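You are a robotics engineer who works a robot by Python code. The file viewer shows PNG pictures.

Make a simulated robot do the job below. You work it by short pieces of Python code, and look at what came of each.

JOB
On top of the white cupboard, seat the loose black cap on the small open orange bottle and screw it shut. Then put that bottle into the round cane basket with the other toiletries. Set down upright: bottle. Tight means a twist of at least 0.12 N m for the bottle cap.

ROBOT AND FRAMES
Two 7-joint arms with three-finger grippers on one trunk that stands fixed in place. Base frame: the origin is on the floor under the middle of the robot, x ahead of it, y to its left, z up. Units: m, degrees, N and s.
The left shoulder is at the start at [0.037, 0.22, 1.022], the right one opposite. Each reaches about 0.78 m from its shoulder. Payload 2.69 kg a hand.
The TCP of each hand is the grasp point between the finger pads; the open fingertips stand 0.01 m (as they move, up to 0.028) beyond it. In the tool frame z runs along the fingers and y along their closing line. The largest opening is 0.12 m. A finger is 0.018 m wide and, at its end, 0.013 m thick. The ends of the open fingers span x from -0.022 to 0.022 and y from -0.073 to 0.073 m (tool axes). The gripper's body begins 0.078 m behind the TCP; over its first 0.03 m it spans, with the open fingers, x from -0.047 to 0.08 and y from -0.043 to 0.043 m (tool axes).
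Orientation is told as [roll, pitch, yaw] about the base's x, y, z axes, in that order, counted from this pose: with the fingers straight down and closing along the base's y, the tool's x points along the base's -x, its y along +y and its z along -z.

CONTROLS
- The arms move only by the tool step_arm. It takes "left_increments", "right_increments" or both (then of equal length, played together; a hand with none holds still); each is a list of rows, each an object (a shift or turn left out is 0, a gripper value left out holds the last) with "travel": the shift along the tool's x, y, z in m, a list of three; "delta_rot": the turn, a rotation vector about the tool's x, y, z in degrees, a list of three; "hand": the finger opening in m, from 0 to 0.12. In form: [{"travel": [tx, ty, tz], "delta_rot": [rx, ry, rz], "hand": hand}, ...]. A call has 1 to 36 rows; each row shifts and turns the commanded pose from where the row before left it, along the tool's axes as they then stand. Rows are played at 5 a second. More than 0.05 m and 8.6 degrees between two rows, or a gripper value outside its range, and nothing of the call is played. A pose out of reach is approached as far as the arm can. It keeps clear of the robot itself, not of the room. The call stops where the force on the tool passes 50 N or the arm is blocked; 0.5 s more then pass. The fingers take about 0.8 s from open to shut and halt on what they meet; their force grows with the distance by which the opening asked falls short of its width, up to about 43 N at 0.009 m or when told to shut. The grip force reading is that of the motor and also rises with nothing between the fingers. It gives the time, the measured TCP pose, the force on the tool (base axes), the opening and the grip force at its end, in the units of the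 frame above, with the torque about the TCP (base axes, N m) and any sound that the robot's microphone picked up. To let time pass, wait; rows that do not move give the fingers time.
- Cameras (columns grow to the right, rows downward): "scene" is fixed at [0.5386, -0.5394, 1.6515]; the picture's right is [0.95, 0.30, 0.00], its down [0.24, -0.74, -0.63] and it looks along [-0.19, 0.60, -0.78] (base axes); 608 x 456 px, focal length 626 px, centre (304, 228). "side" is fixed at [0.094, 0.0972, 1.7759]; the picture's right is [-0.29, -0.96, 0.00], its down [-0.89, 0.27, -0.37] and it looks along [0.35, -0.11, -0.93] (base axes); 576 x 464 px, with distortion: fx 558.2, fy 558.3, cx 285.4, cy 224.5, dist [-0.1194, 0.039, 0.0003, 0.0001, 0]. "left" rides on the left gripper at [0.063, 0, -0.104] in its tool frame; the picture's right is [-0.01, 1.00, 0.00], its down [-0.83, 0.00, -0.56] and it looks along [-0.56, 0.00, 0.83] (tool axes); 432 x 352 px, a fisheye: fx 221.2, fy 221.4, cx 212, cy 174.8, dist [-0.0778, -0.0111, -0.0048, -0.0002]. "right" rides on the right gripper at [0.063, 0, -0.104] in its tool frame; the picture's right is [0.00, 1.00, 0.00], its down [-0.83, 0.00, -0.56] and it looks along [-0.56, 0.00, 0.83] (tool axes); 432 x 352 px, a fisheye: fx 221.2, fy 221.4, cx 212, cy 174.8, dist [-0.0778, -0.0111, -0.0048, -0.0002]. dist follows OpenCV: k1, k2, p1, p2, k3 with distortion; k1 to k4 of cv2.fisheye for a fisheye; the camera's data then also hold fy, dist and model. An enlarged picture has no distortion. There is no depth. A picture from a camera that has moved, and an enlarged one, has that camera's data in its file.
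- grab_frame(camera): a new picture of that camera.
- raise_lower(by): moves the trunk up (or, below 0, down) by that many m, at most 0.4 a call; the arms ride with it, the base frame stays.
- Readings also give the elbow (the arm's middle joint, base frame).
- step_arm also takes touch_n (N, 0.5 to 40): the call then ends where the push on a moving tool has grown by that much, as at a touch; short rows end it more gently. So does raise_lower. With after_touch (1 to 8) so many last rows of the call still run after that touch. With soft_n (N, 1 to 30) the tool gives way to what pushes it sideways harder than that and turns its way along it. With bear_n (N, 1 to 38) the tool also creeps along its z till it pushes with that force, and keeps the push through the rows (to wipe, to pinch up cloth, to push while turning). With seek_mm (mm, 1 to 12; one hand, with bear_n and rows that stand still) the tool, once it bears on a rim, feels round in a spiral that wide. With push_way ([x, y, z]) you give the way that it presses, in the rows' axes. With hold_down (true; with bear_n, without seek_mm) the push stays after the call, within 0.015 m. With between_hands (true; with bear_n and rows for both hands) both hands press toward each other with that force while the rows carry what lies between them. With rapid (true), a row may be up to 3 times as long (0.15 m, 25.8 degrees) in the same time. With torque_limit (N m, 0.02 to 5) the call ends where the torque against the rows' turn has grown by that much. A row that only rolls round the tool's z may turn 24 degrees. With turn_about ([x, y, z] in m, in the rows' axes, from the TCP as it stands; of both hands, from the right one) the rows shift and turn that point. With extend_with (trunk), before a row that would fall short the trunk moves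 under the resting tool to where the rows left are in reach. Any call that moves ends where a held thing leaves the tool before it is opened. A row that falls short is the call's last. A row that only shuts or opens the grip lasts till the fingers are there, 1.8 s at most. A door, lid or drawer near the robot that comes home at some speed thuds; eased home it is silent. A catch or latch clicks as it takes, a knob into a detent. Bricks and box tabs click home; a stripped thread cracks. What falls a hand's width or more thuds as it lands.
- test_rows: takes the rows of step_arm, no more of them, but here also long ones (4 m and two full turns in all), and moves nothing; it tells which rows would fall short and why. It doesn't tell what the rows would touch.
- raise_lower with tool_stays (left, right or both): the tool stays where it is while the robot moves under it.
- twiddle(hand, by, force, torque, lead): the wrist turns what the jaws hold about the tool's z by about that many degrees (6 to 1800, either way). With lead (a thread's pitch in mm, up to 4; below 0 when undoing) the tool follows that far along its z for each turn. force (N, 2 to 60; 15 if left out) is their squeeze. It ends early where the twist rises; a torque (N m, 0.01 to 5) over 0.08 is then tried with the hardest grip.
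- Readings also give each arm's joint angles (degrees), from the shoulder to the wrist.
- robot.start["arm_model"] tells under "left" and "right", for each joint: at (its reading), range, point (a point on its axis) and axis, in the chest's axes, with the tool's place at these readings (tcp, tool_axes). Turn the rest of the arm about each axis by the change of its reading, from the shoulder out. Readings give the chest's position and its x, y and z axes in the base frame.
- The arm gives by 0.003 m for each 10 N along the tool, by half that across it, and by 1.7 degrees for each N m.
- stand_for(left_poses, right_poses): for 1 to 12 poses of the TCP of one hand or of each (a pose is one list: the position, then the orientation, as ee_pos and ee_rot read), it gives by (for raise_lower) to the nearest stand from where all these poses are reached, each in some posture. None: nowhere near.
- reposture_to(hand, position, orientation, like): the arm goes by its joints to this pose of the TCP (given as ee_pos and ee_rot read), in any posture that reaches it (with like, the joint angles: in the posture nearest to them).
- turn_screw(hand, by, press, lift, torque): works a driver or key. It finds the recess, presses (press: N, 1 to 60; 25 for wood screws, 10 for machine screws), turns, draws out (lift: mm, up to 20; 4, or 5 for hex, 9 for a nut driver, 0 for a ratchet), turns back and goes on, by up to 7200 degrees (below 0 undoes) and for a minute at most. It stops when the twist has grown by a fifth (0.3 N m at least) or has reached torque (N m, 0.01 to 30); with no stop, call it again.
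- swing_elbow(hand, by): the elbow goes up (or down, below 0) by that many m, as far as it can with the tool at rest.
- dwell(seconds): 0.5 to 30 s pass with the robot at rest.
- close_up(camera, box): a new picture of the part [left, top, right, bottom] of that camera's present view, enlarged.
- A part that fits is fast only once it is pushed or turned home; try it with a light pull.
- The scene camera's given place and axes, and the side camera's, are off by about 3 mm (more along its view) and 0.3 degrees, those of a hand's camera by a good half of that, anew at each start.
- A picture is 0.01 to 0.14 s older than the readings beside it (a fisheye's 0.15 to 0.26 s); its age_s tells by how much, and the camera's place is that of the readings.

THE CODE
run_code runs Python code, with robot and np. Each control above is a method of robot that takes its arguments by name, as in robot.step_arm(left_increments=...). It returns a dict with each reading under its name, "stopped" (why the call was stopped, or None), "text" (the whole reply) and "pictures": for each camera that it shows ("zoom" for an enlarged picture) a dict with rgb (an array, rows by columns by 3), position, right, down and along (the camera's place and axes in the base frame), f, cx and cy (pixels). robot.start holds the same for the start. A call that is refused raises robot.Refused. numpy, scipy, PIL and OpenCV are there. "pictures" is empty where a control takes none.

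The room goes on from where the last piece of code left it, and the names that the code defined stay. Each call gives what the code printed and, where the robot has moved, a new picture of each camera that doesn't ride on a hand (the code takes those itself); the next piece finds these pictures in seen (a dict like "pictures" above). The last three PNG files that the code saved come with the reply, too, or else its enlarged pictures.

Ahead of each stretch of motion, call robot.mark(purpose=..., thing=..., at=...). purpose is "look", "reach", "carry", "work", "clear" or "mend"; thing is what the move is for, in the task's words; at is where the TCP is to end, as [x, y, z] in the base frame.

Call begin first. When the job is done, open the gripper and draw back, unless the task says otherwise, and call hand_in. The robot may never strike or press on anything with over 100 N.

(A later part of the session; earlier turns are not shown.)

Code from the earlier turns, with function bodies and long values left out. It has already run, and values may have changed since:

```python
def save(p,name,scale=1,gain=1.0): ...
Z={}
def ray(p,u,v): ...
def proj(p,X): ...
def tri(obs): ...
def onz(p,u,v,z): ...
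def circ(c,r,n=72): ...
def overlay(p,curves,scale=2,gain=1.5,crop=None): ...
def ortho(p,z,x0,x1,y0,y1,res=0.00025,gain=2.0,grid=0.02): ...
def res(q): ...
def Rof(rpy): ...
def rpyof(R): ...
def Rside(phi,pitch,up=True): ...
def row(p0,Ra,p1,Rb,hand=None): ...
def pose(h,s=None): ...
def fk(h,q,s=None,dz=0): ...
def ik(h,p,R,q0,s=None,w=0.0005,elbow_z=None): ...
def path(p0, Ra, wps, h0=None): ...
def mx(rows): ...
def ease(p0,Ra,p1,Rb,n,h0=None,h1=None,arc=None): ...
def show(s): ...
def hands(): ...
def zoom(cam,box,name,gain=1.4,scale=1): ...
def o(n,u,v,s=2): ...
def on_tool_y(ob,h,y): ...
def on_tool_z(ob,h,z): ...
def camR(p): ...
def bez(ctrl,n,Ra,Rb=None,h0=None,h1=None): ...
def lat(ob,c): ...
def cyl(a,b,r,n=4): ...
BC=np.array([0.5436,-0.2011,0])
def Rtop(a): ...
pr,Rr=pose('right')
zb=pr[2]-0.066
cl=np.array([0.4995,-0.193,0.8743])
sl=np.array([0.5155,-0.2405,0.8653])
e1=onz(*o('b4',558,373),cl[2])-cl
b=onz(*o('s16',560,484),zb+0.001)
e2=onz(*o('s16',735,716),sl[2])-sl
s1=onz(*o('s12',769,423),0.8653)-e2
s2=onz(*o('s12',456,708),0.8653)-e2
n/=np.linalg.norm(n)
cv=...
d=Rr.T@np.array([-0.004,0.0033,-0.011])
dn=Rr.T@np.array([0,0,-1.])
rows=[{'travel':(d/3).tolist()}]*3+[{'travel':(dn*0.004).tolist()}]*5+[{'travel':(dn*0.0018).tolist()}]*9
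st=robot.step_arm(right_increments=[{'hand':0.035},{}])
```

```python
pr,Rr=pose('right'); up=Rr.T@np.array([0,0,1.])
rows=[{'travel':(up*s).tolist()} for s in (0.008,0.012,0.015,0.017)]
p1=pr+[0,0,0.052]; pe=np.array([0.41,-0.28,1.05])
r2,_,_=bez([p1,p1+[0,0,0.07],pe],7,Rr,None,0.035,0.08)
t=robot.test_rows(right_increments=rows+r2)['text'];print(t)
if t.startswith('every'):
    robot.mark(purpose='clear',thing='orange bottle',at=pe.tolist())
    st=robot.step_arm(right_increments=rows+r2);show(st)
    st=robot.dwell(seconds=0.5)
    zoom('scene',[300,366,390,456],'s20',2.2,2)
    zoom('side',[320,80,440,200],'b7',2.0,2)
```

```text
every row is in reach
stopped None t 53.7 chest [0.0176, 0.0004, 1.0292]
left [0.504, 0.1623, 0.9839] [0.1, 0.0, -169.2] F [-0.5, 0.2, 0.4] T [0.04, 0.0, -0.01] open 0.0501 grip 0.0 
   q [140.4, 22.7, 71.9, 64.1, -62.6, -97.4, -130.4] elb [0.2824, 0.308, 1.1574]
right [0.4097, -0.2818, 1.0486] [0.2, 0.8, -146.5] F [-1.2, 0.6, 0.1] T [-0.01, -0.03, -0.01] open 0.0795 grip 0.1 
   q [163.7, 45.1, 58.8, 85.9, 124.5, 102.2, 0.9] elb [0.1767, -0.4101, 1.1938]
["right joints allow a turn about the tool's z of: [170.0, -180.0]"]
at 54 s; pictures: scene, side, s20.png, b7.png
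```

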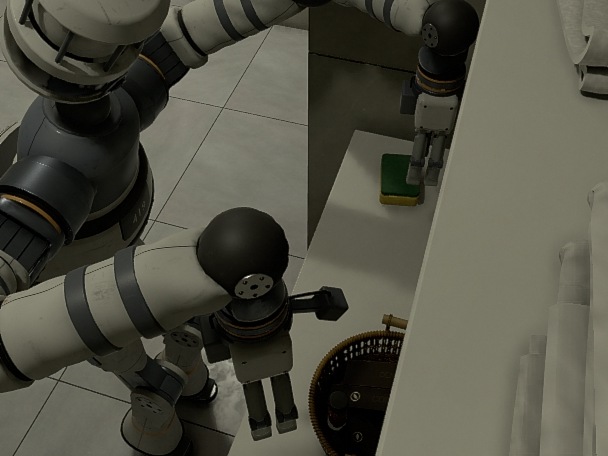

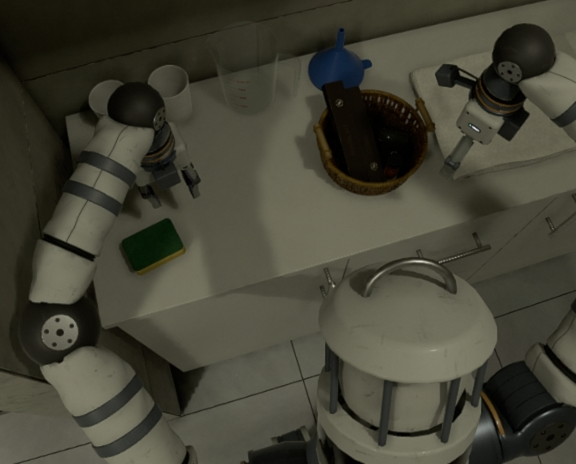

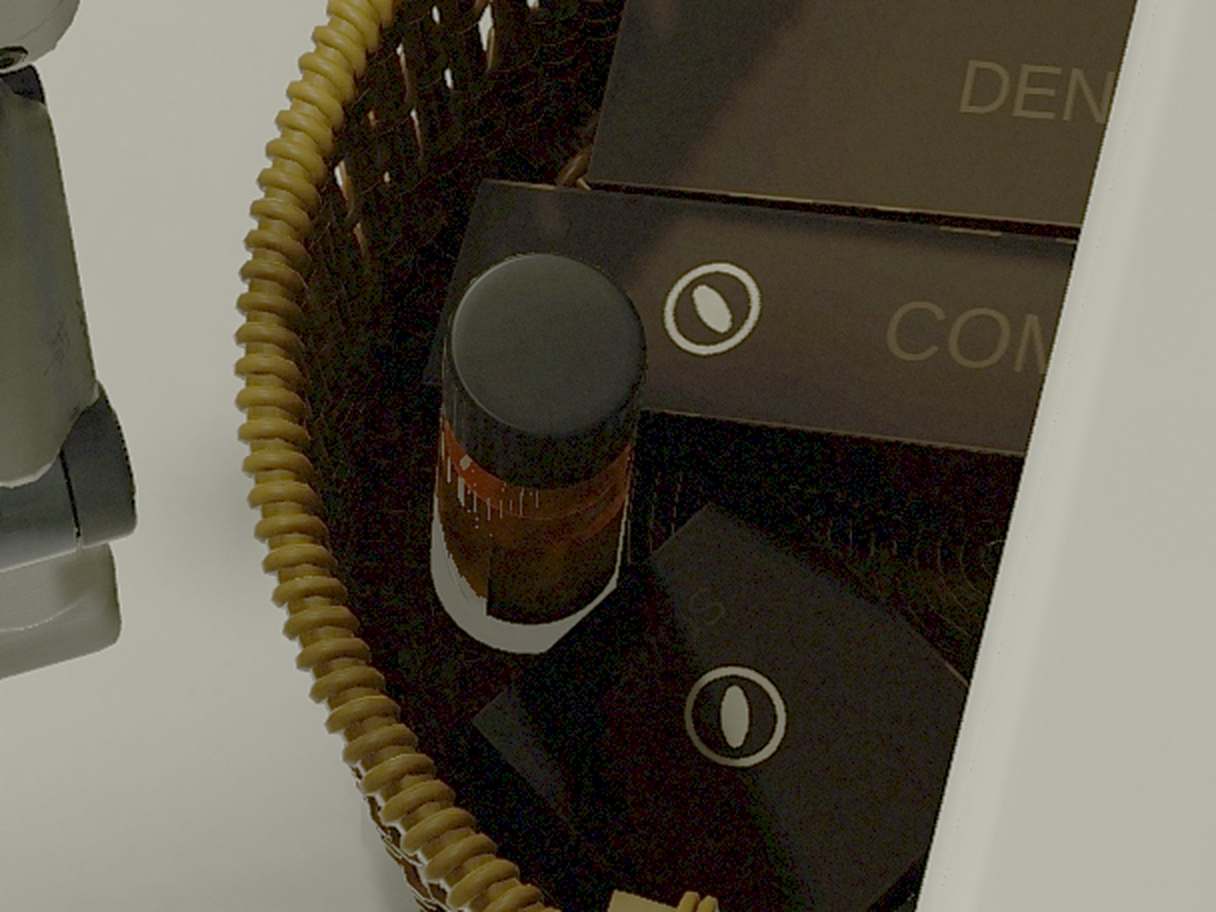

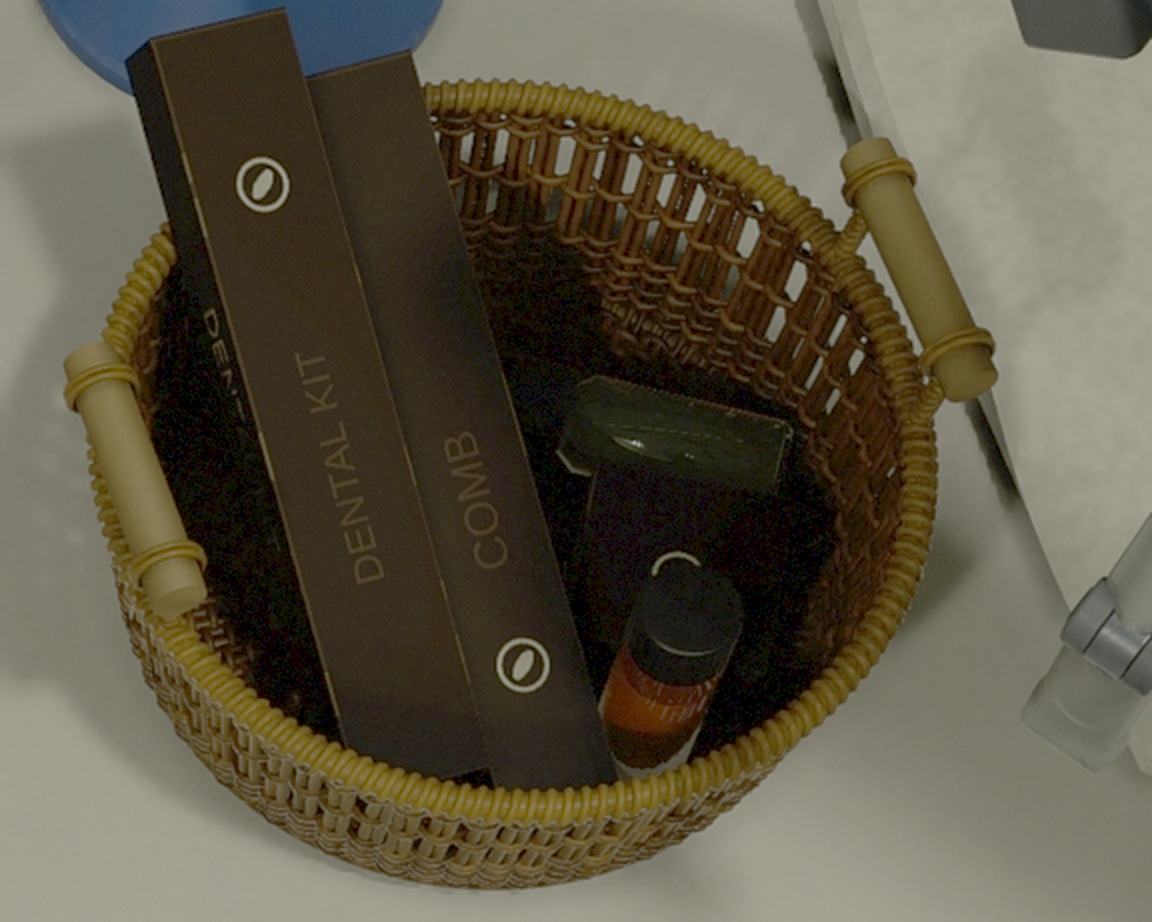

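```python
X,e=tri([o('s20',549,343),o('b7',688,607)]);b=onz(*o('s20',526,565),0.845)
print(X,e,b,np.degrees(np.arctan2(np.linalg.norm((X-b)[:2]),(X-b)[2])))
```

```text
[ 0.4837 -0.2217  0.9153] [np.float64(0.2), np.float64(0.2)] [ 0.4836 -0.2218  0.845 ] 0.10204180089086376
at 54 s; pictures: none, as the robot has not moved
```

Request:
hand_in()

```text
Handed in.
```

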